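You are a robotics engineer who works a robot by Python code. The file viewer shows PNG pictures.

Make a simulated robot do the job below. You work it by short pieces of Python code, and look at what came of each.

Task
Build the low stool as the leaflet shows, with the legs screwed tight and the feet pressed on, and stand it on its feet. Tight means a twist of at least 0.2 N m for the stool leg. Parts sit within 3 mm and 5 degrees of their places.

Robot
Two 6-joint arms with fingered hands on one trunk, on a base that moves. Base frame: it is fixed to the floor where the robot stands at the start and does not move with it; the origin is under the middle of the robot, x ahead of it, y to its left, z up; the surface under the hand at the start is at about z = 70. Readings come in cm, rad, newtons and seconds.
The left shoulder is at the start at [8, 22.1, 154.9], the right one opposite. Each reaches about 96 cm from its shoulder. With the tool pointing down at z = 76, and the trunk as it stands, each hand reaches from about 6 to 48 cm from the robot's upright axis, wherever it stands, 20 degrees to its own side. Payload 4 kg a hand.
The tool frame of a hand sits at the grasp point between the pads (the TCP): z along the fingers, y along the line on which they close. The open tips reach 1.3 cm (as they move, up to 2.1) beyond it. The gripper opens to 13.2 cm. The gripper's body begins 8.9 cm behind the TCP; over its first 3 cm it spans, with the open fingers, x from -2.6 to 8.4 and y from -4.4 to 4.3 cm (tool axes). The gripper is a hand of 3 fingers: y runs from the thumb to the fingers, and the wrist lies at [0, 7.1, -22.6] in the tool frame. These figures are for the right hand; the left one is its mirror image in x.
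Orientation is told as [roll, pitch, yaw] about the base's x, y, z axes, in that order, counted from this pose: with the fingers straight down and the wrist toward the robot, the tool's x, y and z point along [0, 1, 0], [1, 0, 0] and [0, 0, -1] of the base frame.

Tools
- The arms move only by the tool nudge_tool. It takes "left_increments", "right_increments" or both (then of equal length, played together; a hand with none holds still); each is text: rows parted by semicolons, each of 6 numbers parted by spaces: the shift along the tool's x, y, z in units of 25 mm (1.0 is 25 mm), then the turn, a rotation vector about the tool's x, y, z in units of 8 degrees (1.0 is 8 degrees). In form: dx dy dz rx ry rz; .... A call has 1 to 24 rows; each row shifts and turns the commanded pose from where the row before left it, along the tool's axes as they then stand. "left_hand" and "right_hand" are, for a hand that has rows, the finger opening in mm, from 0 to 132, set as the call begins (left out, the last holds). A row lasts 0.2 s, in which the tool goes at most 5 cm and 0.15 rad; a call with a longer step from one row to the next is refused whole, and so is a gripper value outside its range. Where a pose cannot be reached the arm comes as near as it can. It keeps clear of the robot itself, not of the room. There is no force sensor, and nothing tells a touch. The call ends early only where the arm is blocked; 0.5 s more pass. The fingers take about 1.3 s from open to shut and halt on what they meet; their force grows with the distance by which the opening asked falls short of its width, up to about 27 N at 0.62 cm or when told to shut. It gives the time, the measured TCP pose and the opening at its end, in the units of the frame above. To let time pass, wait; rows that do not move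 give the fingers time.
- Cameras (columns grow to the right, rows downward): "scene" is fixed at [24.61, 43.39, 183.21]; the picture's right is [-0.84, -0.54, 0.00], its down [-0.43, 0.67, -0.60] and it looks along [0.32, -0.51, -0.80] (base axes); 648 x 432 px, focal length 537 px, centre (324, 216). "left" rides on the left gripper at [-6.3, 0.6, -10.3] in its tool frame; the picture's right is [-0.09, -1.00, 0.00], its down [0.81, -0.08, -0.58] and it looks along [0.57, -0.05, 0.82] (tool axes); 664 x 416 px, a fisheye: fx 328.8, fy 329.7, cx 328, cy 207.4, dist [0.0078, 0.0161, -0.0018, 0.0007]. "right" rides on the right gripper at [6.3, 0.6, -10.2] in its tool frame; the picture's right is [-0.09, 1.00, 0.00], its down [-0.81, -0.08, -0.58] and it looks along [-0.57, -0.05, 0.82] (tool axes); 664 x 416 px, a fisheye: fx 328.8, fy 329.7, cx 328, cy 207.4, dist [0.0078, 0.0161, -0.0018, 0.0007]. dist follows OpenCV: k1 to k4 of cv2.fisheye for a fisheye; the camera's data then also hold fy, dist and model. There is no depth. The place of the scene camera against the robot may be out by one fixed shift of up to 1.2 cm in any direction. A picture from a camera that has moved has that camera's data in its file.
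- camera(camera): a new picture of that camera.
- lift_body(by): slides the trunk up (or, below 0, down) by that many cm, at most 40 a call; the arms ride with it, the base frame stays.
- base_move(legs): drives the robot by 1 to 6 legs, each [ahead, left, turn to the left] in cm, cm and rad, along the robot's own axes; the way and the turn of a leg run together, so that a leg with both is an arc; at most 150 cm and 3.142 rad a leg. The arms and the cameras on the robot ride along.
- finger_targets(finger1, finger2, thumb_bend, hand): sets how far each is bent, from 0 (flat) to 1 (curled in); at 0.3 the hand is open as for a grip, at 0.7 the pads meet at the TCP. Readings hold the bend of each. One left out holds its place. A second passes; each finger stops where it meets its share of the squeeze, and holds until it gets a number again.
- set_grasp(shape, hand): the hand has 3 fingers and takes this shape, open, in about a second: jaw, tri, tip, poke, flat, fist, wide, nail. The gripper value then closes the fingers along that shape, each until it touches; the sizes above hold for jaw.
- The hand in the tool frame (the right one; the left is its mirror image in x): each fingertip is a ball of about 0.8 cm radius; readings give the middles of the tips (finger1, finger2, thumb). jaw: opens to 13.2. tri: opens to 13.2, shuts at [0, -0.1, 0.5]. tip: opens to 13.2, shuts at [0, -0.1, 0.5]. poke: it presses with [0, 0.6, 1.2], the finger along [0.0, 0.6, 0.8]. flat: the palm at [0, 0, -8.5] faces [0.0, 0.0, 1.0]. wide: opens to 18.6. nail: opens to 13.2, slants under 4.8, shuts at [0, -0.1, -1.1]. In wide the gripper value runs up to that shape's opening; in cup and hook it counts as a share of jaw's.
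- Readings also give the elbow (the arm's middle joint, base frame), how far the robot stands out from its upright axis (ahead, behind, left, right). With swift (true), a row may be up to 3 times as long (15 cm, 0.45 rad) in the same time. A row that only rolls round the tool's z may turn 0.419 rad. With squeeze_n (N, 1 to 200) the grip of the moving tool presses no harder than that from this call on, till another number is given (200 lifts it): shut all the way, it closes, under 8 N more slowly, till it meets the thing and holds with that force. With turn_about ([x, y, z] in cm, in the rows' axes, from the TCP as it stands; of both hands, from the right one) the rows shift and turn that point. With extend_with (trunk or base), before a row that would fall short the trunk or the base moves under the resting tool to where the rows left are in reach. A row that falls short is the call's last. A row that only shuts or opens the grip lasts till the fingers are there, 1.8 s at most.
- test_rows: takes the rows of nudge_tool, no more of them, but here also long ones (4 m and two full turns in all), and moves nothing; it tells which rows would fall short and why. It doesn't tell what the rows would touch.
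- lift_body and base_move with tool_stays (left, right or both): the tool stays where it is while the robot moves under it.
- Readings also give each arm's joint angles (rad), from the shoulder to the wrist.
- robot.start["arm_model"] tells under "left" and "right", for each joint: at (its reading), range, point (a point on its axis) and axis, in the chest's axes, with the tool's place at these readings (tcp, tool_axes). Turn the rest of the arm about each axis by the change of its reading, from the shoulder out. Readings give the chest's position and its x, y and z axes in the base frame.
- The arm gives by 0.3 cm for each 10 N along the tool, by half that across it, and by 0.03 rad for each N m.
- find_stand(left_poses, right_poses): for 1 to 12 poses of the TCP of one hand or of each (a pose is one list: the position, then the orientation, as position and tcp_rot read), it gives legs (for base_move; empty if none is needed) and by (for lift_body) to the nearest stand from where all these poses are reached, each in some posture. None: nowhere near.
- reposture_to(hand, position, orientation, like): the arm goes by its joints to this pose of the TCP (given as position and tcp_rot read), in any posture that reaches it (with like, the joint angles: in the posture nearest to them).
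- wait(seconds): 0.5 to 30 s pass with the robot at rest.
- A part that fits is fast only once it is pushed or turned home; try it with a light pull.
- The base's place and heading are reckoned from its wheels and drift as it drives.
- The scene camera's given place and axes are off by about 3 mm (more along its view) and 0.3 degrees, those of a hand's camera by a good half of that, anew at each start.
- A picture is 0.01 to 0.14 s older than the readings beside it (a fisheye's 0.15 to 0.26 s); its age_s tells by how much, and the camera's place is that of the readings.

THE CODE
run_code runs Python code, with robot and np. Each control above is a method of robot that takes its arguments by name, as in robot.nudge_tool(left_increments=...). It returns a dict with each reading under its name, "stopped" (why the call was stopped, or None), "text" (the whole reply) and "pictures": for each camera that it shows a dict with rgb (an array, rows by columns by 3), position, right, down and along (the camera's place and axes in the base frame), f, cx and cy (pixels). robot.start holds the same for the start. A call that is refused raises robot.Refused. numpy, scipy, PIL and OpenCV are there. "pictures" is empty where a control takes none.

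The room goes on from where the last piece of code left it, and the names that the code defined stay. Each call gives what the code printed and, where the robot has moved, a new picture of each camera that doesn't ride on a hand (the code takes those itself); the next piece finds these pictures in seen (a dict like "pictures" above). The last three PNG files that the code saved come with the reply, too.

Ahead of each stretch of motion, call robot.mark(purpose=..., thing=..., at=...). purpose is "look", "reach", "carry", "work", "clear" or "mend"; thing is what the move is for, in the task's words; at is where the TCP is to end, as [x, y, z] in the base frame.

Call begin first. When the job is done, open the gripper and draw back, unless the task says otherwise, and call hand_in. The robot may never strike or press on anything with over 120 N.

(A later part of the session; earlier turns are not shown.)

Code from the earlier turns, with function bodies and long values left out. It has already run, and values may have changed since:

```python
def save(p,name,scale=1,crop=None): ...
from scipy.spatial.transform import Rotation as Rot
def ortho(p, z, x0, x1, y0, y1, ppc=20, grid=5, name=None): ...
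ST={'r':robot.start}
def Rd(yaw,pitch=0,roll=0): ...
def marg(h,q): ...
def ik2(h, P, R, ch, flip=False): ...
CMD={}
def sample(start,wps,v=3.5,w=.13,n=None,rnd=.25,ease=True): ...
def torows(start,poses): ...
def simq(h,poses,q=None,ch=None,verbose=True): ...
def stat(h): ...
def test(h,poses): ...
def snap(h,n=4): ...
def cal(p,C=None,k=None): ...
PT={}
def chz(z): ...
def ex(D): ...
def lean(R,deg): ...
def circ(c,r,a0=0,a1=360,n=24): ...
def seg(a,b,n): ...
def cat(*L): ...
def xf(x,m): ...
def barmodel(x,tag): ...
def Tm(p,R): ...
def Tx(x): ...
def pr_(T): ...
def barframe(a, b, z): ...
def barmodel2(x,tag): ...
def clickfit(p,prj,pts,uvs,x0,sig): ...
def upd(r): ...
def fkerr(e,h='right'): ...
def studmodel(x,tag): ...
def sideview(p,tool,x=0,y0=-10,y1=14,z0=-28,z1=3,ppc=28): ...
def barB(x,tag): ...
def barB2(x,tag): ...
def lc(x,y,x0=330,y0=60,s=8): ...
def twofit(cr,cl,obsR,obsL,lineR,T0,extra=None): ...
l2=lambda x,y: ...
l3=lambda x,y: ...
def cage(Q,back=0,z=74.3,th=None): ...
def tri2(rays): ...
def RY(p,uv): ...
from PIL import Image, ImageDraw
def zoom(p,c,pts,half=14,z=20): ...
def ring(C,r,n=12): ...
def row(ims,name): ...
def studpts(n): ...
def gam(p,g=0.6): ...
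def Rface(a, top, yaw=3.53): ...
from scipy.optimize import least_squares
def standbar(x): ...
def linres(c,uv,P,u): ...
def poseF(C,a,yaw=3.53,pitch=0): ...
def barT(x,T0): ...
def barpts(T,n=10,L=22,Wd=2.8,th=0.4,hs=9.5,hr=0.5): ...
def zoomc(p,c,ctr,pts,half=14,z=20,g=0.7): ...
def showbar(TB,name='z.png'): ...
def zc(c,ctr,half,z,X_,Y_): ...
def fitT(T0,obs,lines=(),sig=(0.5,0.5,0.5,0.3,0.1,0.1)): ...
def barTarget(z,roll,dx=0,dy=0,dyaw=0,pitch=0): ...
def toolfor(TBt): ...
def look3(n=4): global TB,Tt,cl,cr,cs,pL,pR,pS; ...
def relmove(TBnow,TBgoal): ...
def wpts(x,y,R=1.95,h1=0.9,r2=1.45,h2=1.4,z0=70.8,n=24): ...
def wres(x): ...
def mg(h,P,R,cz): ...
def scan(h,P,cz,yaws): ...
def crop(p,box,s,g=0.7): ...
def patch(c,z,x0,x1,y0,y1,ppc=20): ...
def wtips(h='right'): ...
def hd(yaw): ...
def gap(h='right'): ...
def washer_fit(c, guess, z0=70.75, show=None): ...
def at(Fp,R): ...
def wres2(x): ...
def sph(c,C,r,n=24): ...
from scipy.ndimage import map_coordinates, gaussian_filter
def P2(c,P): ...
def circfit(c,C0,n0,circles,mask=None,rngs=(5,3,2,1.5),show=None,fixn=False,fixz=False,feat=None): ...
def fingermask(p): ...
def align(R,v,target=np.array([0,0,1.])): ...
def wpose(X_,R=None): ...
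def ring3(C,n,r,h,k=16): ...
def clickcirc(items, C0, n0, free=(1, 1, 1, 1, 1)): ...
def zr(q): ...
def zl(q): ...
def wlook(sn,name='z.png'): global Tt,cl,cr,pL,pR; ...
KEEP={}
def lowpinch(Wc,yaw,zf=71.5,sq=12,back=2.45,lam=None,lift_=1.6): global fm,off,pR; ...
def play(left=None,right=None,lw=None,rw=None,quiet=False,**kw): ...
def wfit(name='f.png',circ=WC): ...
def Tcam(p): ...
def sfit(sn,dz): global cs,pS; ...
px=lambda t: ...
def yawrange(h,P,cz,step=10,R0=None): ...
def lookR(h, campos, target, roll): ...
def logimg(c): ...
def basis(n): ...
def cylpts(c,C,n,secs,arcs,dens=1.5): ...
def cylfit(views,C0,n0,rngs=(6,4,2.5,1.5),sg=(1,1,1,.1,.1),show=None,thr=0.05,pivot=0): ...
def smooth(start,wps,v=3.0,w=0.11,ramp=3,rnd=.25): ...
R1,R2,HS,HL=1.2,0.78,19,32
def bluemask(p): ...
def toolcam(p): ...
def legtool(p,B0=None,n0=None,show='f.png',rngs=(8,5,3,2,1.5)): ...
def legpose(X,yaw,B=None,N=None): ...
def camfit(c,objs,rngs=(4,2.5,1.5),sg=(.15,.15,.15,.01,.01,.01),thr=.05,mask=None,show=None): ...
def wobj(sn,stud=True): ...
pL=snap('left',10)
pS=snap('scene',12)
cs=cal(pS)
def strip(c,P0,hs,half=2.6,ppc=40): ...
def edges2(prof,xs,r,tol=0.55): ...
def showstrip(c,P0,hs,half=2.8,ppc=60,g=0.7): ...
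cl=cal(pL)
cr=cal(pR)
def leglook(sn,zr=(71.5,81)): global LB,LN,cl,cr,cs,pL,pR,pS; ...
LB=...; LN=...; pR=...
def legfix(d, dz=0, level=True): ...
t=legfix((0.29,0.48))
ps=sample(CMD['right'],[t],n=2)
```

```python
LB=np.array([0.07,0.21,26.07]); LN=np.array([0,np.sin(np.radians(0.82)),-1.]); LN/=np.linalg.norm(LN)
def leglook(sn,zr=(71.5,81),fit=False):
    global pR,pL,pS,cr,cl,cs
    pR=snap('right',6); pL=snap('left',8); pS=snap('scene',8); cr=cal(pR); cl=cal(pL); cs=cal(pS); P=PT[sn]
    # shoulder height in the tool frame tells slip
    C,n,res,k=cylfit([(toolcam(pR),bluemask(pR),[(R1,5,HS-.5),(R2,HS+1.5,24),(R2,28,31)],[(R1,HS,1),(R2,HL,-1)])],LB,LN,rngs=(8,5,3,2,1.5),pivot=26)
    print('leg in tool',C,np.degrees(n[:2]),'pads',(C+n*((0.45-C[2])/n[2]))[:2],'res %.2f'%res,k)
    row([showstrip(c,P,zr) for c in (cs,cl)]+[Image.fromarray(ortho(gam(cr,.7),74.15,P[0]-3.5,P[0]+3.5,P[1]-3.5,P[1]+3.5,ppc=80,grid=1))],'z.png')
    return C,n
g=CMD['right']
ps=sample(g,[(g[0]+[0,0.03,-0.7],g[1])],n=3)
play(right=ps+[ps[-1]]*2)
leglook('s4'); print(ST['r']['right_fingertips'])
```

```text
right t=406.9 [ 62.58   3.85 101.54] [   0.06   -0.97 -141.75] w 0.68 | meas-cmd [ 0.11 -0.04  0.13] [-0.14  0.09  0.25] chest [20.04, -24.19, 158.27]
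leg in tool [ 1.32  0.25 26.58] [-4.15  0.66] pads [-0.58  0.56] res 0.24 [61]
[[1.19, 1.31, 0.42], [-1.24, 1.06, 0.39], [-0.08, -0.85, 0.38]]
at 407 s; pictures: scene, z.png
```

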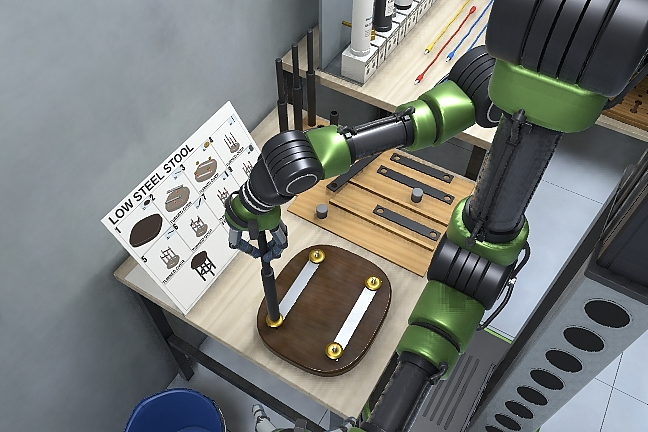

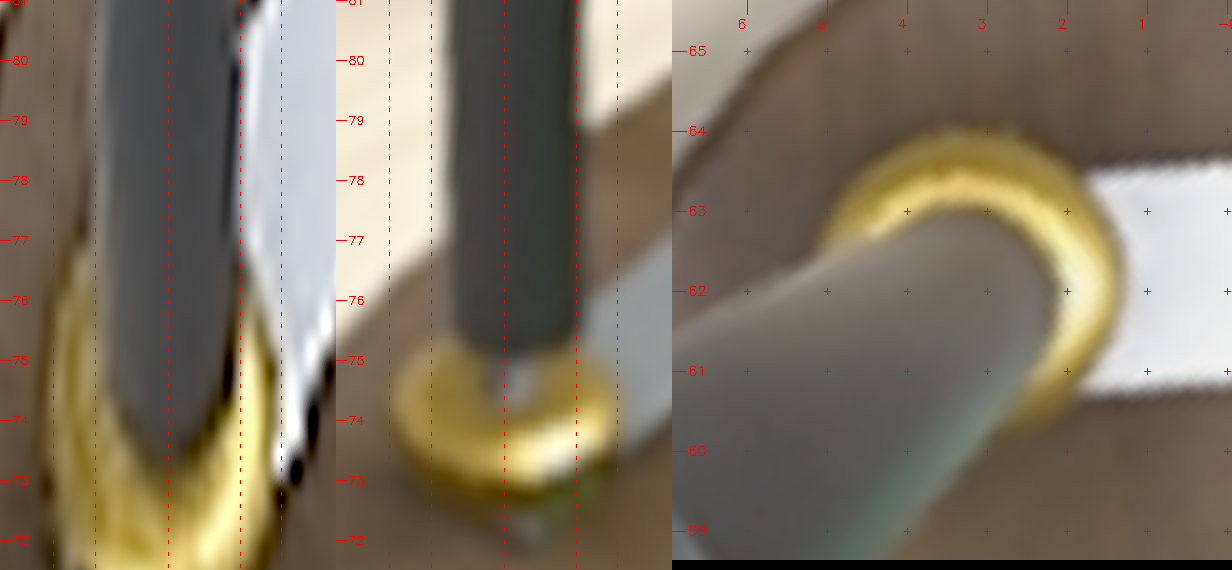

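```python
def legtop(p):
    # centre and height of the leg's top in the tool frame from its silhouette (leg taken as parallel to the tool)
    C,n,res,k=cylfit([(toolcam(p),bluemask(p),[(R2,27.5,31.5),(R2,20,23),(R1,12,18.5)],[(R2,HL,-1),(R1,HS,1)])],np.array([LT[0],LT[1],LT[2]])-32*LN,LN,rngs=(14,8,4,2,1.5),pivot=30,sg=(.05,.5,1,.003,.003))
    return C+32*n
def toprow(p):
    g=np.asarray(p['rgb'],float).mean(2); col=g[270:400,350:366].mean(1); d=np.gradient(gaussian_filter(col,0.8)); i=d.argmax(); w=np.clip(d[i-2:i+3],0,None); return 270+i+(w@np.arange(-2,3))/w.sum()
LT=LB+32*LN
print(toprow(pR),legtop(pR))
g=CMD['right']
ps=sample(g,[(g[0]+[0,0,-0.6],g[1])],n=3)
play(right=ps+[ps[-1]]*2)
leglook('s4'); print(ST['r']['right_fingertips'],toprow(pR),legtop(pR))
```

```text
340.0140699880057 [ 0.06  0.64 -5.93]
right t=408.0 [ 62.5    3.82 100.98] [   0.06   -1.03 -141.75] w 0.68 | meas-cmd [ 0.03 -0.07  0.17] [-0.17  0.13  0.25] chest [20.08, -24.37, 158.22]
leg in tool [ 0.9   0.23 26.41] [-2.74  0.76] pads [-0.34  0.58] res 0.39 [66]
[[1.19, 1.31, 0.42], [-1.24, 1.06, 0.39], [-0.08, -0.85, 0.38]] 340.17189434268187 [ 0.05  0.71 -5.92]
at 408 s; pictures: scene, z.png
```

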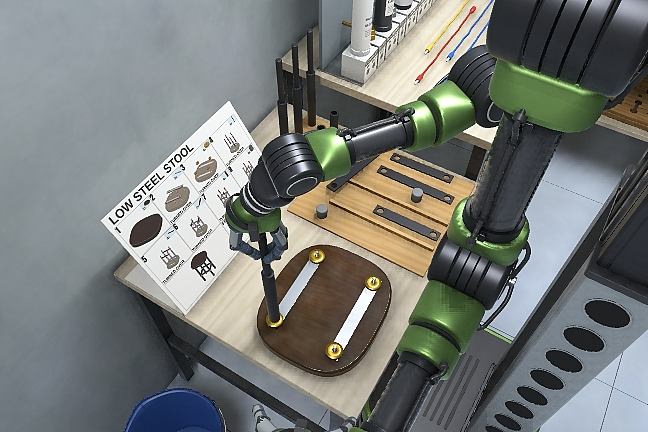

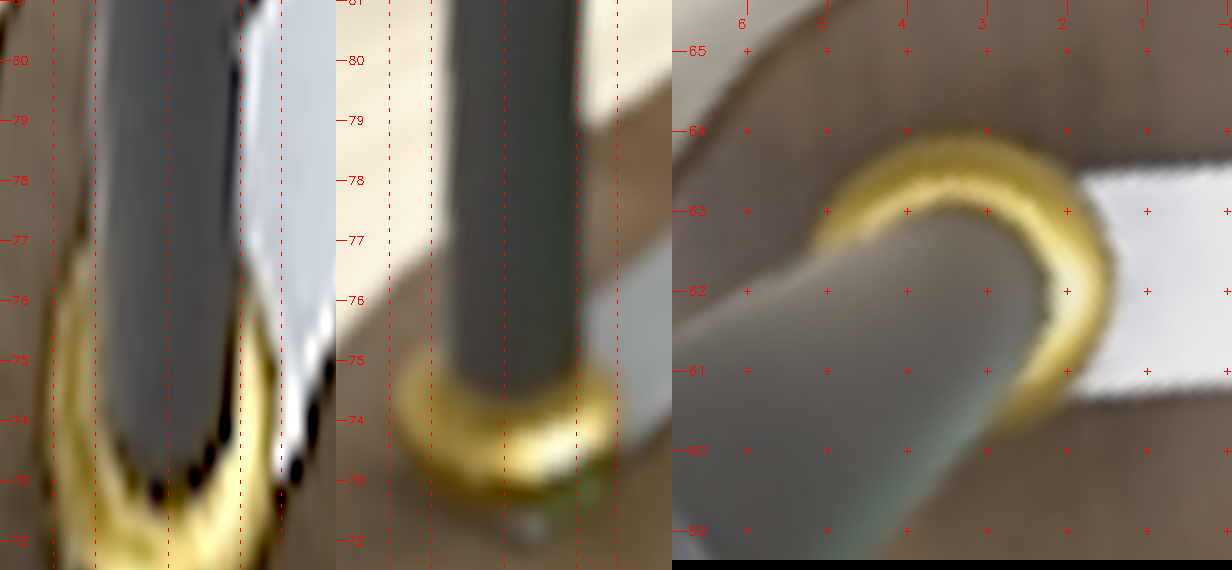

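```python
def botrow(sn):
    # height of the leg's lower near edge in the left camera's rectified strip
    im,xs,zs,lat=strip(cl,PT[sn],(72.8,77.5)); m=np.abs(xs-0.1)<0.5; pr=(im[:,m,0]-im[:,m,2]).mean(1); lo=np.median(pr[:25]); i0=np.argmax(pr>lo+14)
    return zs[i0]
print(botrow('s4'))
g=CMD['right']
ps=sample(g,[(g[0]+[0,0,-0.4],g[1])],n=2)
play(right=ps+[ps[-1]]*2)
leglook('s4'); print(ST['r']['right_fingertips'],toprow(pR),legtop(pR),botrow('s4'))
```

```text
74.57499999999933
right t=408.9 [ 62.41   3.84 100.86] [   0.06   -0.97 -141.75] w 0.68 | meas-cmd [-0.06 -0.05  0.45] [-0.14  0.09  0.25] chest [20.02, -24.25, 158.26]
leg in tool [ 1.36  0.27 26.53] [-4.25  0.76] pads [-0.58  0.62] res 0.26 [63]
[[1.23, 1.41, 0.44], [-1.24, 1.06, 0.39], [-0.08, -0.85, 0.38]] 341.7814787655958 [ 0.03  0.71 -5.95] 74.54999999999933
at 409 s; pictures: scene, z.png
```

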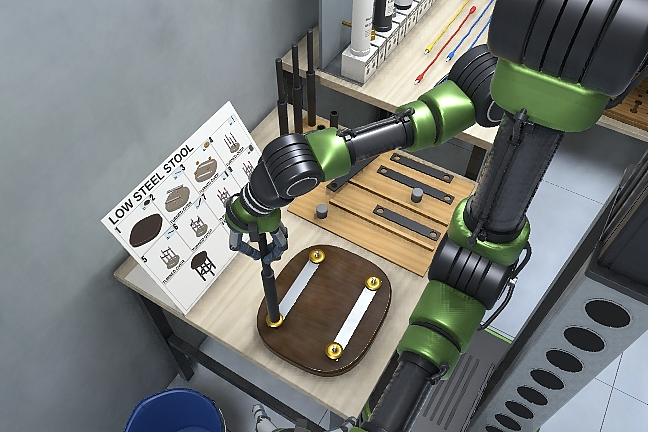

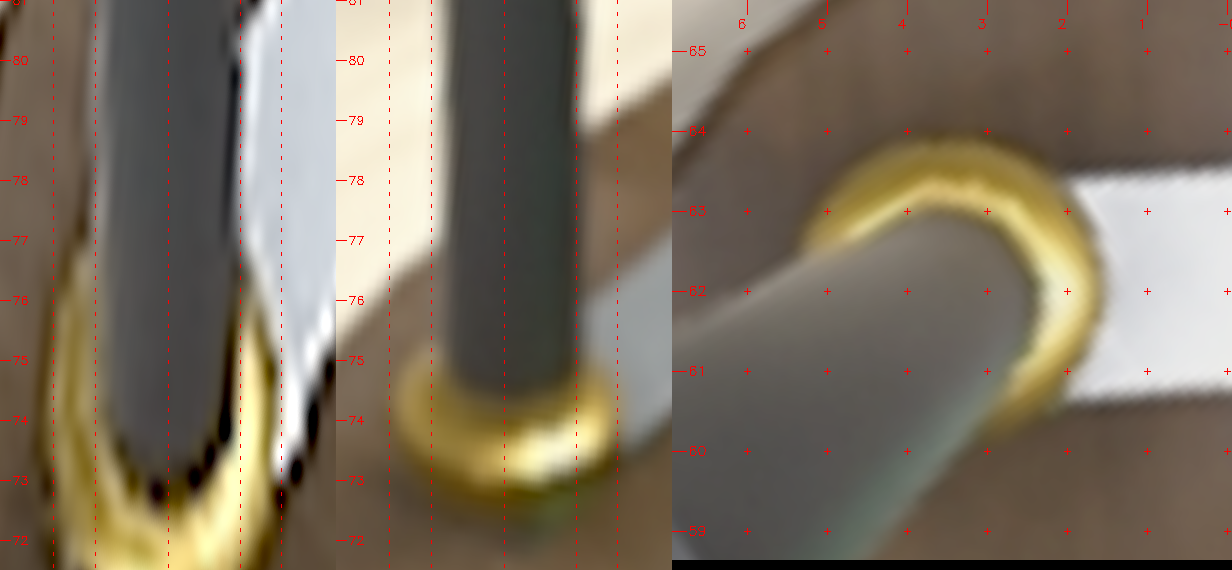

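```python
def stroke(sn,cz,z=100.5,tl=0,h='right'):
    ch=chz(cz); good=[]
    for y in range(0,260,4):
        R=lean(Rd(y),tl); P=np.r_[PT[sn][:2],z]-R@np.array([0.05,0.58,0])
        q,e=ik2(h,P,R,ch); m=marg(h,q); m[2]-=0.25
        good.append((y,e<.1 and m.min()>0.04))
    runs=[];s=None
    for y,g_ in good+[(999,False)]:
        if g_ and s is None: s=y
        if not g_ and s is not None: runs.append((s,last)); s=None
        last=y
    return runs
for sn in ('s4','s3','s2','s1'):
    for cz in (146,149,152,155,158.4): print(sn,cz,stroke(sn,cz),stroke(sn,cz,tl=10),stroke(sn,cz,tl=-10))
```

```text
s4 146 [(128, 224), (248, 256)] [(124, 224), (248, 256)] [(128, 224), (244, 256)]
s4 149 [(116, 224), (248, 256)] [(116, 224), (248, 256)] [(116, 224), (244, 256)]
s4 152 [(0, 16), (92, 224), (244, 256)] [(0, 8), (100, 224), (248, 256)] [(124, 228), (244, 256)]
s4 155 [(0, 0), (112, 224), (244, 256)] [(0, 40), (72, 224), (248, 256)] [(132, 228), (244, 256)]
s4 158.4 [(132, 228), (244, 256)] [(0, 224), (244, 256)] [(144, 228), (244, 256)]
s3 146 [(156, 236)] [(156, 236)] [(156, 236)]
s3 149 [(152, 236)] [(148, 236)] [(152, 240)]
s3 152 [(144, 236)] [(140, 236)] [(148, 240), (256, 256)]
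s3 155 [(0, 0), (136, 240)] [(0, 4), (132, 236)] [(140, 240), (256, 256)]
s3 158.4 [(0, 12), (124, 240), (256, 256)] [(0, 20), (116, 236)] [(0, 8), (128, 240), (256, 256)]
s2 146 [(136, 208), (232, 256)] [(136, 208), (232, 256)] [(136, 212), (232, 256)]
s2 149 [(128, 208), (232, 256)] [(128, 208), (232, 256)] [(132, 212), (232, 256)]
s2 152 [(124, 208), (232, 256)] [(120, 208), (232, 256)] [(124, 212), (232, 256)]
s2 155 [(116, 212), (232, 256)] [(112, 208), (232, 256)] [(120, 212), (228, 256)]
s2 158.4 [(108, 212), (232, 256)] [(100, 208), (232, 256)] [(116, 212), (228, 256)]
s1 146 [(160, 224), (248, 256)] [(160, 220), (248, 256)] [(156, 204)]
s1 149 [(152, 224), (248, 256)] [(152, 224), (248, 256)] [(152, 228), (244, 256)]
s1 152 [(148, 224), (244, 256)] [(144, 224), (248, 256)] [(148, 228), (244, 256)]
s1 155 [(140, 224), (244, 256)] [(136, 224), (248, 256)] [(144, 228), (244, 256)]
s1 158.4 [(132, 224), (244, 256)] [(124, 224), (248, 256)] [(140, 228), (244, 256)]
at 409 s; pictures: none, as the robot has not moved
```

```python
def turnposes(start,ctr,deg,dz=0,step=0.14,ease=True):
    n=int(np.ceil(abs(np.radians(deg))/step))+(1 if ease else 0); wt=np.ones(n)
    if ease: wt[0]=wt[-1]=.5
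    out=[]
    for u in np.cumsum(wt)/wt.sum():
        Z=Rot.from_euler('z',deg*u,degrees=True).as_matrix(); out.append((ctr+Z@(start[0]-ctr)+[0,0,dz*u],Z@start[1]))
    return out
def botm(sn,n=12):
    global pL,cl
    pL=snap('left',n); cl=cal(pL); im,xs,zs,lat=strip(cl,PT[sn],(72.8,77.5),ppc=100); m=np.abs(xs-0.1)<0.5; pr=(im[:,m,0]-im[:,m,2]).mean(1); lo=np.median(pr[:60])
    # shoulder of the leg as a second mark
    im2,xs2,zs2,_=strip(cl,PT[sn],(91.5,96),ppc=100); g_=im2.mean(2); a=np.abs(np.abs(xs2-0.1)-1.0)<0.15; p2=g_[:,a].mean(1); d=-np.gradient(gaussian_filter(p2,6)); w=np.clip(d-0.5*d.max(),0,None)
    return round(float(zs[np.argmax(pr>lo+14)]),3),round(float(zs2@w/w.sum()),3)
print(botm('s4')); pSa=snap('scene',12)
g=CMD['right']; ctr=g[0]+g[1]@np.array([0.06,0.6,0.45]); print(ctr-PT['s4'])
robot.mark(purpose='work',thing='stool leg',at=list(map(float,g[0])))
ps=turnposes(g,ctr,-82,dz=0.1); test('right',ps)
play(right=ps+[ps[-1]])
leglook('s4'); print(ST['r']['right_fingertips'],toprow(pR),legtop(pR),botm('s4')); save(pR,'r.png',2)
```

```text
(74.56, 94.017)
[-0.12  0.03 24.  ]
every row is in reach
right fingertips at the last pose, as now bent (base frame): [[60.6, 3.1, 100.2], [62.5, 4.6, 100.2], [63.1, 2.5, 100.1]]
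right t=411.9 [ 62.61   3.14 100.92] [ -0.06  -0.92 136.31] w 0.7 | meas-cmd [0.11 0.05 0.41] [0.11 0.03 0.3 ] chest [20.03, -24.08, 158.29]
leg in tool [ 0.26  0.18 26.04] [-0.47  0.96] pads [0.05 0.61] res 0.31 [67]
[[1.23, 1.28, 0.44], [-1.24, 1.06, 0.39], [-0.08, -0.85, 0.38]] 342.6397381830329 [ 0.04  0.71 -5.98] (74.58, 94.014)
at 412 s; pictures: scene, z.png, r.png
```

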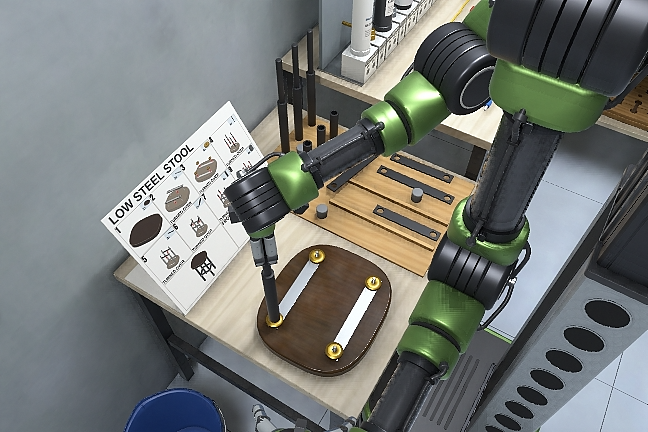

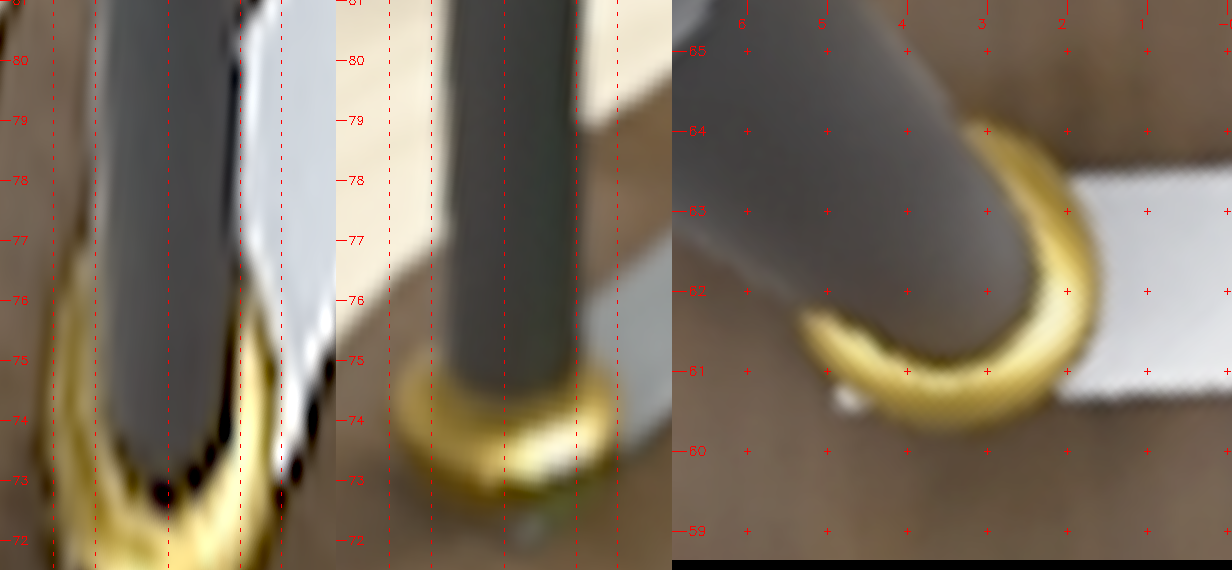

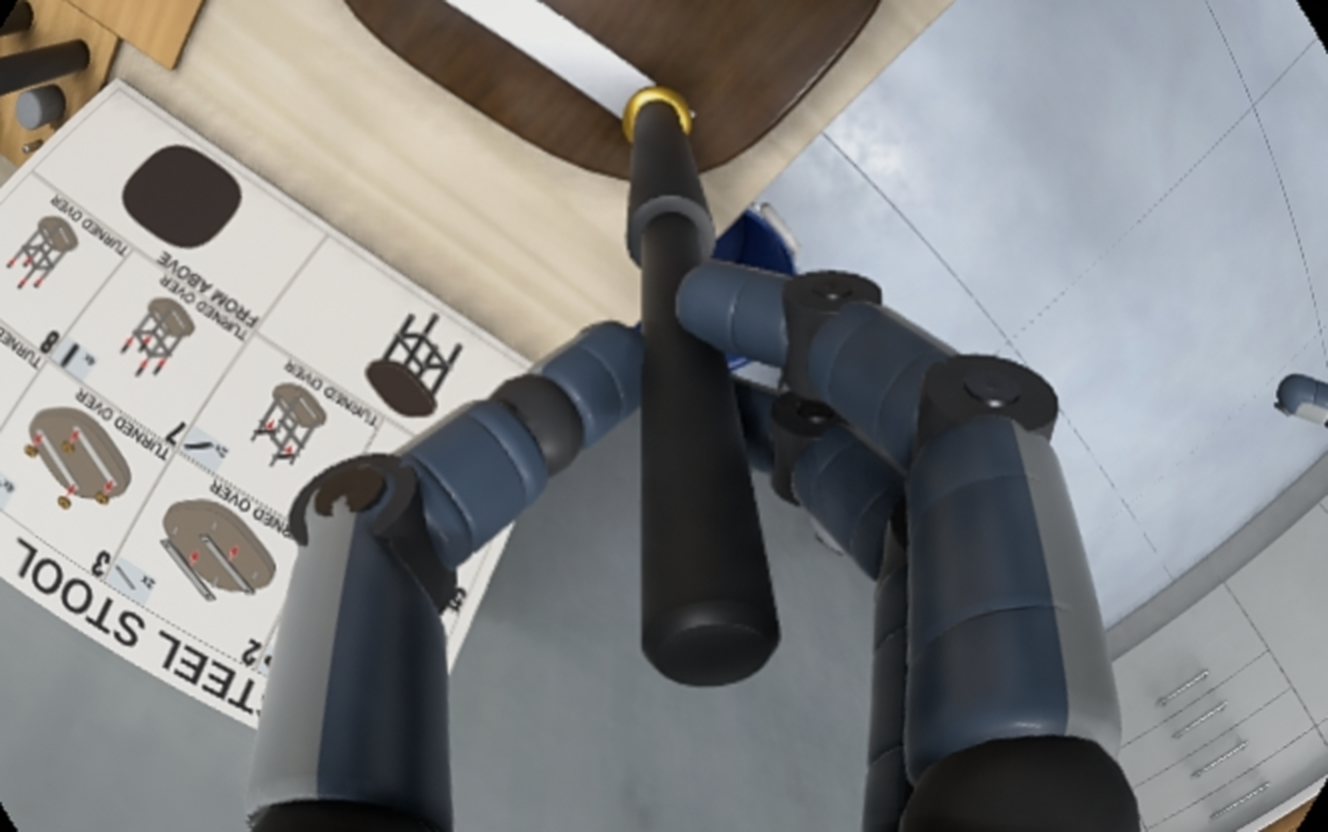

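```python
CL4=dict(cl)
def lcam(n=12):
    p=snap('left',n); c=dict(CL4); c['rgb']=p['rgb']; return c
def shiftof(a,b,box):
    x0,y0,x1,y1=box; A=gaussian_filter(np.asarray(a['rgb'],float),(0.7,0.7,0)); B=gaussian_filter(np.asarray(b['rgb'],float),(0.7,0.7,0))
    Y,X=np.mgrid[y0:y1,x0:x1]; T=A[y0:y1,x0:x1]
    f=lambda s: (np.stack([map_coordinates(B[...,k],[Y+s[1],X+s[0]],order=1) for k in range(3)],-1)*s[2]-T).ravel()
    return least_squares(f,[0.01,0.01,1],diff_step=None,x_scale=[1,1,.01]).x[:2]
def bx(c,P,h): u=P2(c,P)[0]; return (int(u[0])-h,int(u[1])-h,int(u[0])+h+1,int(u[1])+h+1)
REF=lcam(16)
def sink(sn):
    c=lcam(16); ref=np.mean([shiftof(REF,c,bx(REF,PT[s]-[0,0,2],9)) for s in ('s1','s2','s3','s4') if s!=sn],0)
    P=np.r_[PT[sn][:2],93.9]; s=shiftof(REF,c,bx(REF,P,12))-ref
    d=P-np.array(REF['position']); d[2]=0; d/=np.linalg.norm(d); lat=np.array([d[1],-d[0],0])
    J=np.c_[P2(REF,P+lat)[0]-P2(REF,P)[0],P2(REF,P+[0,0,1])[0]-P2(REF,P)[0]]
    o=np.linalg.solve(J,s); print('shoulder lateral %.3f height %.3f'%tuple(o),'ref drift px',np.round(ref,2)); return o
g=CMD['right']
play(right=[(g[0]+[0,0,0.3],g[1])]*2,rw=24)
print(ST['r']['right_fingertips']); sink('s4'); pR=snap('right',3); save(pR,'r.png',2)
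```

```text
right t=413.0 [ 62.58   3.15 100.94] [  0.    -1.03 136.31] w 2.54 | meas-cmd [0.08 0.06 0.13] [0.15 0.15 0.3 ] chest [20.05, -24.02, 158.23]
[[1.18, 2.27, 0.47], [-1.17, 2.13, 0.47], [0.04, -2.08, 0.48]]
shoulder lateral 0.022 height -0.002 ref drift px [-0.07  0.03]
at 413 s; pictures: scene, r.png
```

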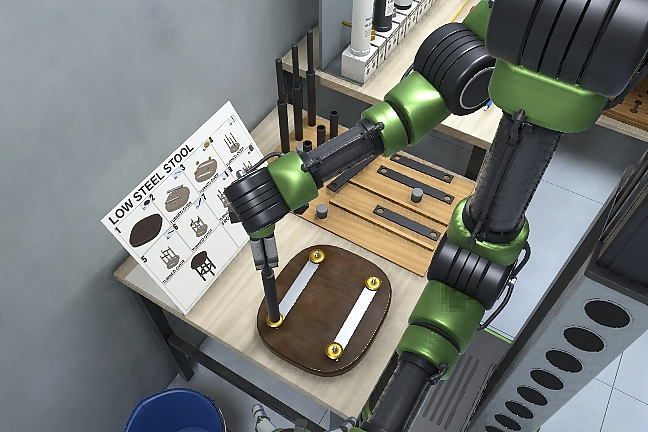

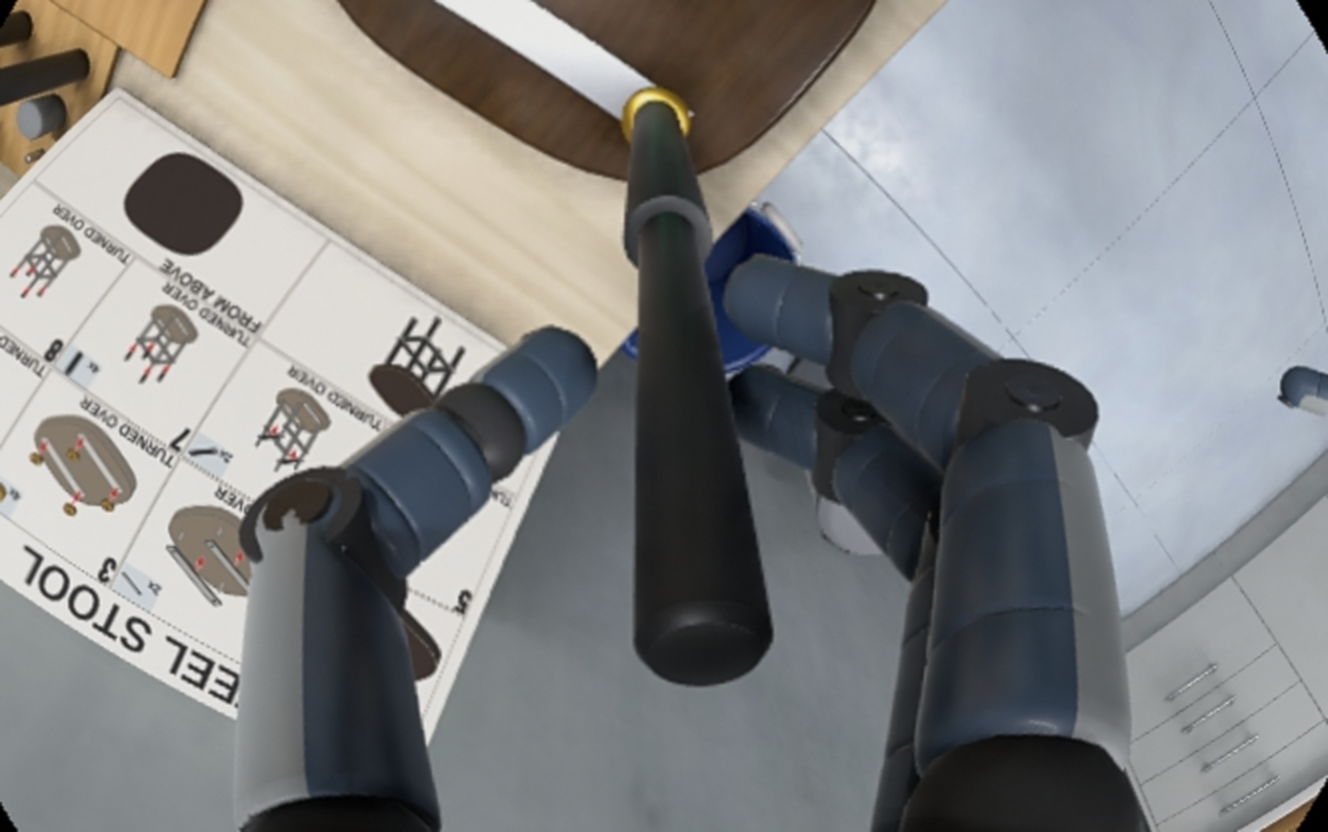

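```python
GP=np.array([0.05,0.55,0.45])
def spose(sn,yaw,tl,z): 
    R=lean(Rd(yaw),tl); return (np.r_[PT[sn][:2],z]-R@GP,R)
def stroke(sn,cz,z=100.2,tl=0,h='right'):
    ch=chz(cz); good=[]
    for y in range(-160,260,4):
        q,e=ik2(h,*spose(sn,y,tl,z),ch); m=marg(h,q); m[2]-=0.25
        good.append((y,e<.1 and m.min()>0.04))
    runs=[];s=None
    for y,g_ in good+[(999,False)]:
        if g_ and s is None: s=y
        if not g_ and s is not None: runs.append((s,last)); s=None
        last=y
    return runs
for sn,tls in (('s4',(6,8,10,14)),('s3',(10,15,20,25)),('s2',(15,20,25,30)),('s1',(20,25,30,35))):
    for tl in tls: print(sn,tl,stroke(sn,158.3,tl=tl))
```

```text
s4 6 [(-160, -136), (-116, 8), (104, 224), (244, 256)]
s4 8 [(-160, -136), (-116, 24), (84, 224), (244, 256)]
s4 10 [(-160, -136), (-116, 224), (244, 256)]
s4 14 [(-160, -136), (-116, 224), (244, 256)]
s3 10 [(-160, -124), (-100, 16), (120, 236)]
s3 15 [(-160, -124), (-100, 24), (112, 236)]
s3 20 [(-160, -124), (-100, 36), (100, 236)]
s3 25 [(-160, -124), (-100, 236)]
s2 15 [(-160, -152), (-128, -16), (96, 208), (232, 256)]
s2 20 [(-160, -152), (-128, -4), (84, 208), (232, 256)]
s2 25 [(-160, -152), (-128, 12), (68, 208), (232, 256)]
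s2 30 [(-160, -152), (-124, 208), (236, 256)]
s1 20 [(-160, -136), (-112, 0), (108, 224), (248, 256)]
s1 25 [(-160, -140), (-112, 16), (92, 220), (248, 256)]
s1 30 [(-160, -140), (-112, 220), (248, 256)]
s1 35 [(-160, -140), (-112, 220), (248, 256)]
at 413 s; pictures: none, as the robot has not moved
```

```python
def arc(sn,y0,y1,tl,z0,z1=None,step=0.14,tl0=None):
    z1=z0 if z1 is None else z1; tl0=tl if tl0 is None else tl0
    n=int(np.ceil(abs(np.radians(y1-y0))/step))+1; wt=np.ones(n); wt[0]=wt[-1]=.5
    return [spose(sn,y0+(y1-y0)*u,tl0+(tl-tl0)*u,z0+(z1-z0)*u) for u in np.cumsum(wt)/wt.sum()]
g=CMD['right']
a=(g[0]+g[1]@GP); print(a-PT['s4'])
back=arc('s4',136,220,12,100.3,step=0.13,tl0=0)
fw=arc('s4',220,-110,12,100.3,100.15)
simq('right',back+fw); test('right',back)
def testall(h,poses):
    r=robot.test_rows(**{h+'_increments':torows(CMD[h],poses)}); print(r['text'].split('\n')[0])
testall('right',back[::3]+[back[-1]]+fw[::3][:17]+[fw[-1]])
```

```text
[-0.07  0.   24.4 ]
right 56 rows; err 0.00 margin (0.138, 'row', 34, 'joint', 4) max dq 0.16 q [-0.96  0.62  0.89  0.15 -1.04  2.83]
every row is in reach
right fingertips at the last pose, as now bent (base frame): [[61.7, 1.4, 100.6], [60.2, 3.3, 100.6], [64.1, 5.1, 99.8]]
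every row is in reach
at 413 s; pictures: scene
```

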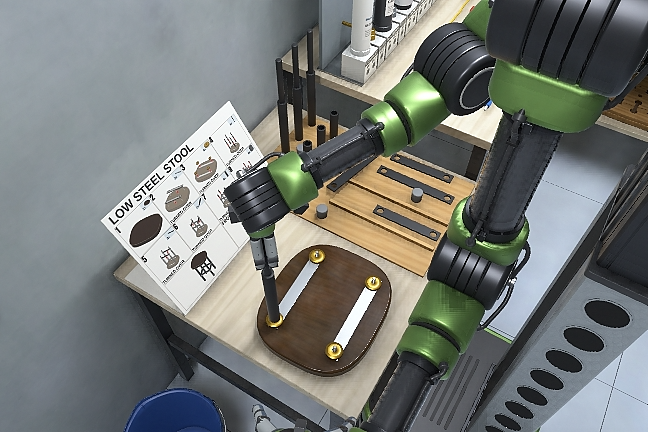

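```python
play(right=back+[back[-1]],rw=30)
play(right=[CMD['right']],rw=0,squeeze_n=15); print(ST['r']['right_fingertips'])
pR=snap('right',2); a=crop(pR,(220,20,440,400),2); sink('s4')
play(right=fw[:21]); sink('s4'); pR=snap('right',2); b=crop(pR,(220,20,440,400),2)
play(right=fw[21:]); sink('s4'); print(ST['r']['right_fingertips'])
pR=snap('right',2); row([a,b,crop(pR,(220,20,440,400),2)],'z.png')
```

```text
right t=416.2 [ 62.75   3.87 100.66] [   0.17  -11.92 -140.15] w 2.97 | meas-cmd [ 0.16 -0.01  0.03] [-0.08 -0.17 -0.11] chest [20.06, -24.03, 158.24]
right t=417.8 [ 62.64   3.79 100.67] [   0.11  -11.92 -140.15] w 0.77 | meas-cmd [ 0.05 -0.09  0.04] [-0.03 -0.14 -0.12] chest [20.08, -24.04, 158.23]
[[1.27, 1.41, 0.5], [-1.2, 1.48, 0.52], [0.05, -0.81, 0.34]]
shoulder lateral 0.032 height 0.016 ref drift px [-0.01  0.01]
right t=422.6 [ 61.62   2.72 100.5 ] [  0.11 -11.34  59.13] w 0.71 | meas-cmd [-0.24 -0.15 -0.05] [-0.5   0.43  0.22] chest [20.01, -23.98, 158.23]
shoulder lateral 0.023 height -0.042 ref drift px [0.02 0.12]
right t=427.8 [ 62.33   4.07 100.57] [  -0.11  -11.97 -110.18] w 0.68 | meas-cmd [0.02 0.02 0.09] [ 0.06  0.1  -0.2 ] chest [20.23, -23.97, 158.2]
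shoulder lateral 0.066 height -0.064 ref drift px [-0.19  0.19]
[[1.22, 1.23, 0.45], [-1.23, 1.3, 0.52], [-0.06, -0.84, 0.28]]
at 428 s; pictures: scene, z.png
```

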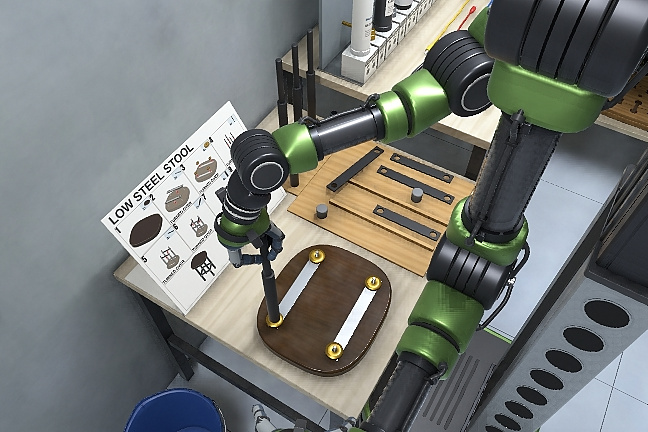

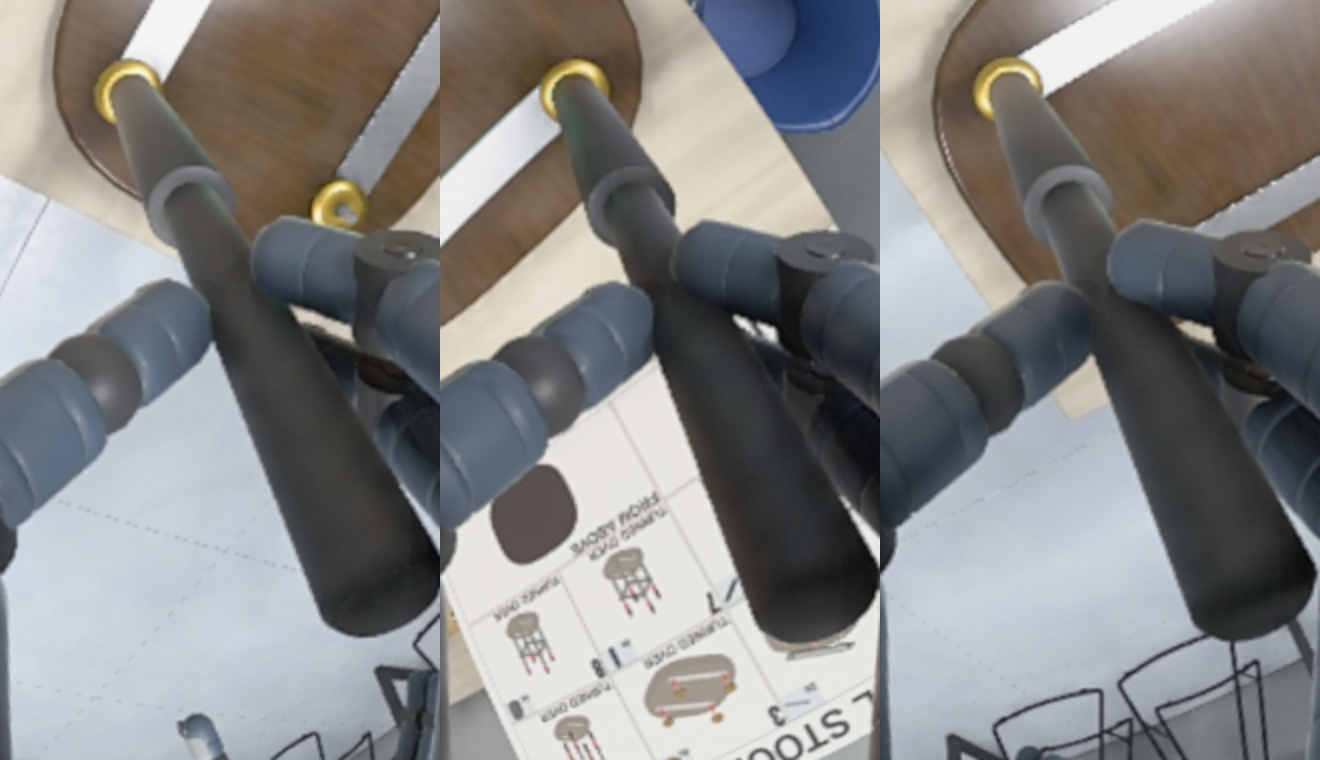

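```python
def arcn(sn,y0,y1,tl,z0,z1,n):
    wt=np.ones(n); wt[0]=wt[-1]=.35; 
    if n>8: wt[1]=wt[-2]=.75
    return [spose(sn,y0+(y1-y0)*u,tl,z0+(z1-z0)*u) for u in np.cumsum(wt)/wt.sum()]
def cycle(sn,ylo,yhi,tl,z,sq=15,nb=18,nf=24,dz=0.13):
    play(right=[CMD['right']]+arcn(sn,ylo,yhi,tl,z,z,nb),rw=30,swift=True,quiet=True)
    if not ST['ok']: return False
    play(right=[CMD['right']],rw=0,squeeze_n=sq,quiet=True)
    play(right=arcn(sn,yhi,ylo,tl,z,z-dz,nf),swift=True); print(ST['r']['right_fingertips']); sink(sn); return ST['ok']
for i in range(2):
    if not cycle('s4',-110,220,12,100.2): break
pR=snap('right',2); save(pR,'r.png',2); print(botm('s4'))
```

```text
right t=440.8 [ 62.38   4.15 100.55] [  -0.06  -11.92 -109.95] w 0.69 | meas-cmd [0.07 0.1  0.15] [0.1  0.02 0.04] chest [20.15, -24.1, 158.2]
[[1.27, 0.81, 0.47], [-1.19, 1.49, 0.41], [-0.01, -0.75, 0.31]]
shoulder lateral 0.036 height -0.170 ref drift px [-0.07 -0.04]
right t=453.4 [ 62.42   4.06 100.67] [  -0.4   -12.03 -109.72] w 0.72 | meas-cmd [0.11 0.01 0.27] [0.1  0.38 0.2 ] chest [20.24, -24.06, 158.29]
[[1.17, 1.06, 0.48], [-1.22, 1.47, 0.41], [0.0, -0.72, 0.26]]
shoulder lateral 0.044 height -0.256 ref drift px [-0.1   0.09]
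(74.2, 93.625)
at 453 s; pictures: scene, r.png
```

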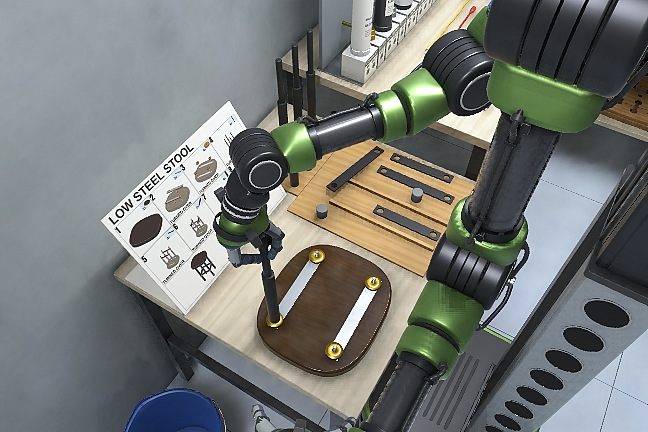

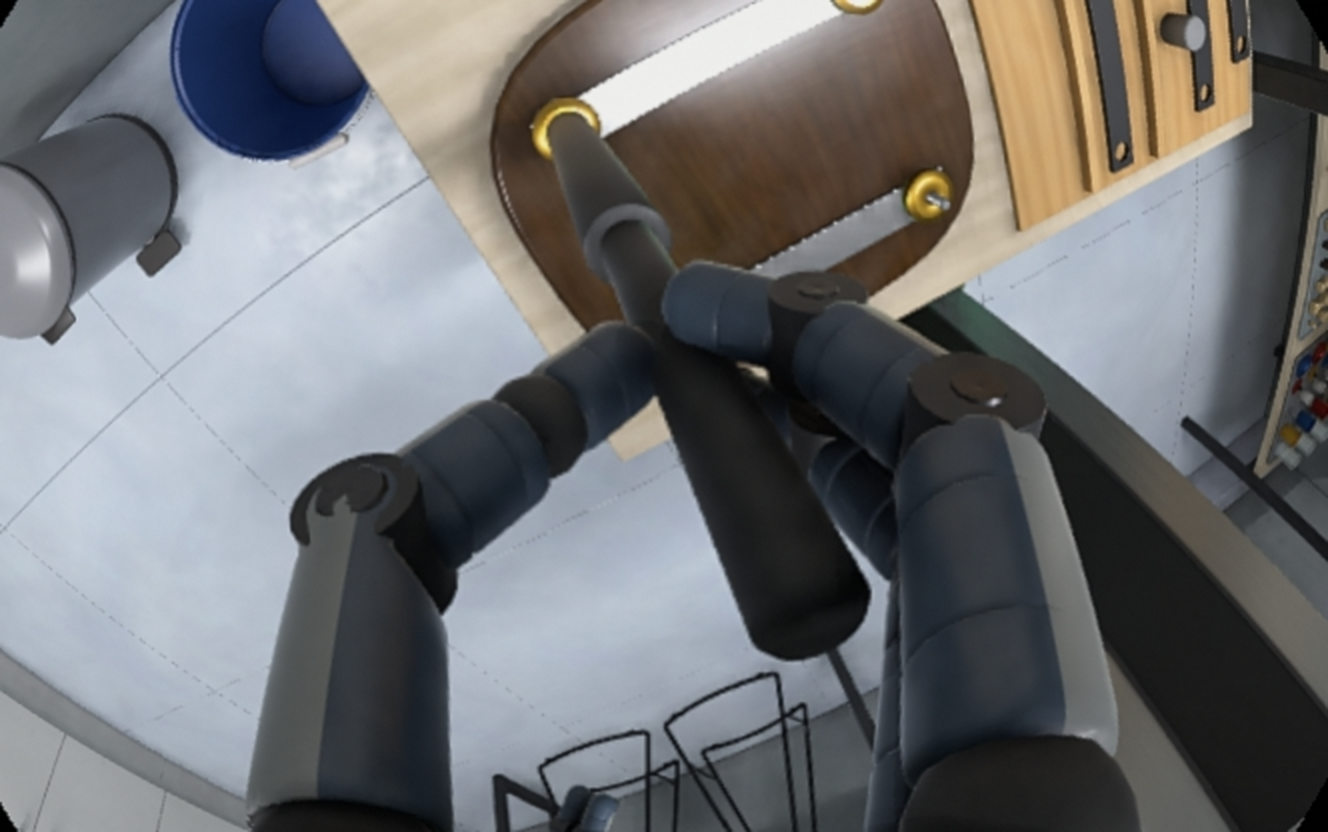

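```python
c=lcam(16)
row([showstrip(REF,PT['s4'],(71.5,78),ppc=100),showstrip(c,PT['s4'],(71.5,78),ppc=100)],'z.png')
print(legtool(KEEP['leg1hover'],show=None) if False else '')
```

```text
at 453 s; pictures: z.png
```

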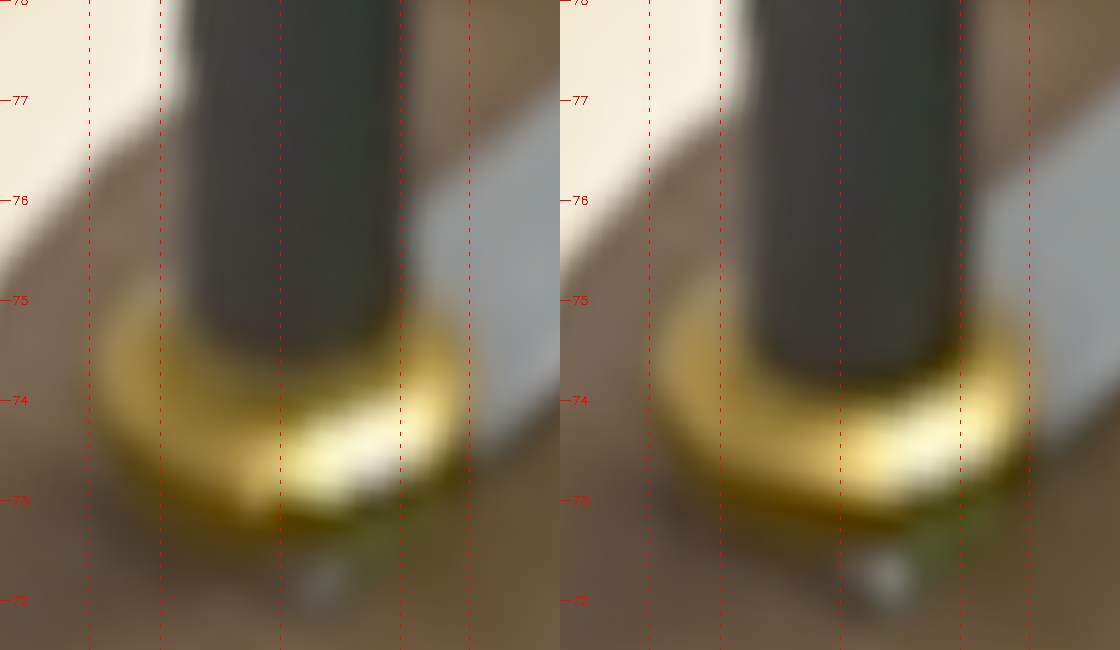

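```python
SREF=snap('scene',8); csr=cal(SREF)
def seatmove(sns=('s1','s2','s3')):
    p=snap('scene',6); return np.array([shiftof(SREF,p,bx(csr,PT[s]-[0,0,2],8)) for s in sns])
def segstroke(sn,yhi,ylo,tl,z,k=4,dz=0.12,watch=('s1','s3'),lim=1.0):
    ys_=np.linspace(yhi,ylo,k+1); m0=seatmove(watch)
    for i in range(k):
        n=int(np.ceil(abs(np.radians(ys_[i+1]-ys_[i]))/0.24))+2
        play(right=arcn(sn,ys_[i],ys_[i+1],tl,z-dz*i/k,z-dz*(i+1)/k,n),swift=True); m=seatmove(watch)-m0
        print('   yaw',ys_[i+1],'seat px',np.round(m.ravel(),2),ST['r']['right_fingertips']); sink(sn)
        if np.abs(m).max()>lim or not ST['ok']: return ys_[i+1],False
    return ylo,True
play(right=[CMD['right']]+arcn('s4',-110,220,12,100.2,100.2,18),rw=30,swift=True,quiet=True)
play(right=[CMD['right']],rw=0,squeeze_n=15,quiet=True)
print(segstroke('s4',220,-110,12,100.2))
```

```text
right t=462.7 [ 62.71   2.74 100.73] [  0.29 -11.97 137.8 ] w 0.75 | meas-cmd [ 0.07 -0.31  0.23] [-0.22  0.17  0.36] chest [20.06, -24.21, 158.21]
   yaw 137.5 seat px [-0.01 -0.   -0.   -0.02] [[1.21, 1.15, 0.37], [-1.2, 1.51, 0.55], [-0.05, -0.64, 0.34]]
shoulder lateral 0.005 height -0.299 ref drift px [ 0.17 -0.02]
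right t=464.8 [ 61.49   2.93 100.75] [  0.29 -11.75  55.18] w 0.77 | meas-cmd [-0.33  0.04  0.28] [-0.05  0.38  0.23] chest [19.91, -24.06, 158.3]
   yaw 55.0 seat px [-0.02 -0.   -0.02 -0.05] [[1.23, 0.96, 0.46], [-1.22, 1.51, 0.36], [-0.05, -0.64, 0.34]]
shoulder lateral 0.023 height -0.326 ref drift px [0.11 0.14]
right t=467.0 [ 61.47   3.85 100.68] [ -0.17 -11.46 -27.22] w 0.76 | meas-cmd [-0.09  0.16  0.24] [0.1  0.56 0.25] chest [20.05, -23.99, 158.15]
   yaw -27.5 seat px [-0.03 -0.   -0.04 -0.04] [[1.23, 0.96, 0.46], [-1.22, 1.51, 0.36], [-0.05, -0.64, 0.34]]
shoulder lateral 0.034 height -0.332 ref drift px [-0.06  0.17]
right t=469.1 [ 62.5    4.12 100.6 ] [  -0.23  -11.69 -109.55] w 0.73 | meas-cmd [0.19 0.07 0.19] [0.37 0.11 0.4 ] chest [20.16, -24.26, 158.17]
   yaw -110.0 seat px [-0.03 -0.   -0.05 -0.02] [[1.23, 0.96, 0.46], [-1.22, 1.51, 0.36], [-0.05, -0.64, 0.34]]
shoulder lateral 0.028 height -0.350 ref drift px [-0.03 -0.02]
(-110, True)
at 469 s; pictures: scene
```

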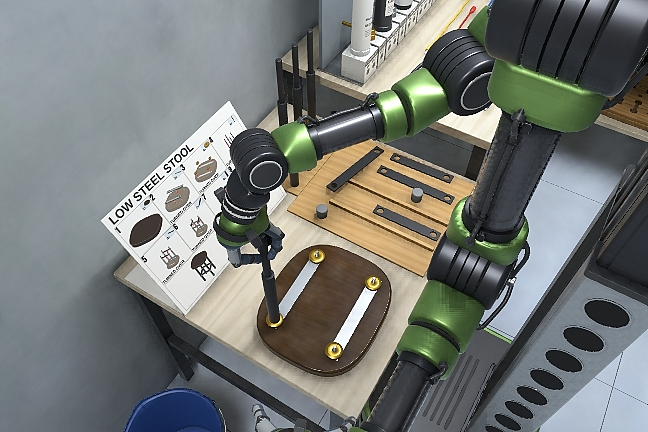

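```python
play(right=[CMD['right']]+arcn('s4',-110,220,12,100.2,100.2,18),rw=30,swift=True,quiet=True)
play(right=[CMD['right']],rw=0,squeeze_n=15,quiet=True); sink('s4'); print(ST['r']['right_fingertips'])
print(segstroke('s4',220,-110,12,100.2))
c=lcam(16)
row([showstrip(REF,PT['s4'],(71.5,78),ppc=100),showstrip(c,PT['s4'],(71.5,78),ppc=100)],'z.png')
```

```text
shoulder lateral 0.033 height -0.357 ref drift px [0.06 0.07]
[[1.22, 1.2, 0.38], [-1.33, 1.45, 0.48], [-0.01, -0.77, 0.39]]
right t=478.4 [ 62.58   2.87 100.62] [  0.11 -12.15 137.8 ] w 0.86 | meas-cmd [-0.06 -0.18  0.12] [0.02 0.18 0.32] chest [20.01, -24.29, 158.29]
   yaw 137.5 seat px [-0.01 -0.    0.01 -0.01] [[1.22, 1.2, 0.38], [-1.33, 1.45, 0.48], [-0.01, -0.77, 0.39]]
shoulder lateral -0.004 height -0.447 ref drift px [ 0.38 -0.06]
right t=480.6 [ 61.6    2.89 100.56] [ -0.17 -11.29  55.69] w 0.72 | meas-cmd [-0.22 -0.    0.09] [-0.68  0.27  0.66] chest [19.93, -24.19, 158.42]
   yaw 55.0 seat px [-0.02  0.   -0.04  0.01] [[1.23, 0.54, 0.22], [-1.16, 1.56, 0.47], [-0.06, -0.73, 0.25]]
shoulder lateral 0.004 height -0.452 ref drift px [ 0.48 -0.01]
right t=482.9 [ 61.56   3.84 100.56] [ -0.23 -11.92 -26.76] w 0.48 | meas-cmd [0.   0.15 0.12] [-0.16  0.18  0.7 ] chest [20.18, -23.88, 158.33]
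   yaw -27.5 seat px [-0.54  0.31 -1.96 -0.38] [[1.22, 0.21, 0.14], [-1.18, 1.83, 0.6], [0.03, -0.44, 0.24]]
shoulder lateral -0.003 height -0.344 ref drift px [0.8 0.2]
(np.float64(-27.5), False)
at 483 s; pictures: scene, z.png
```

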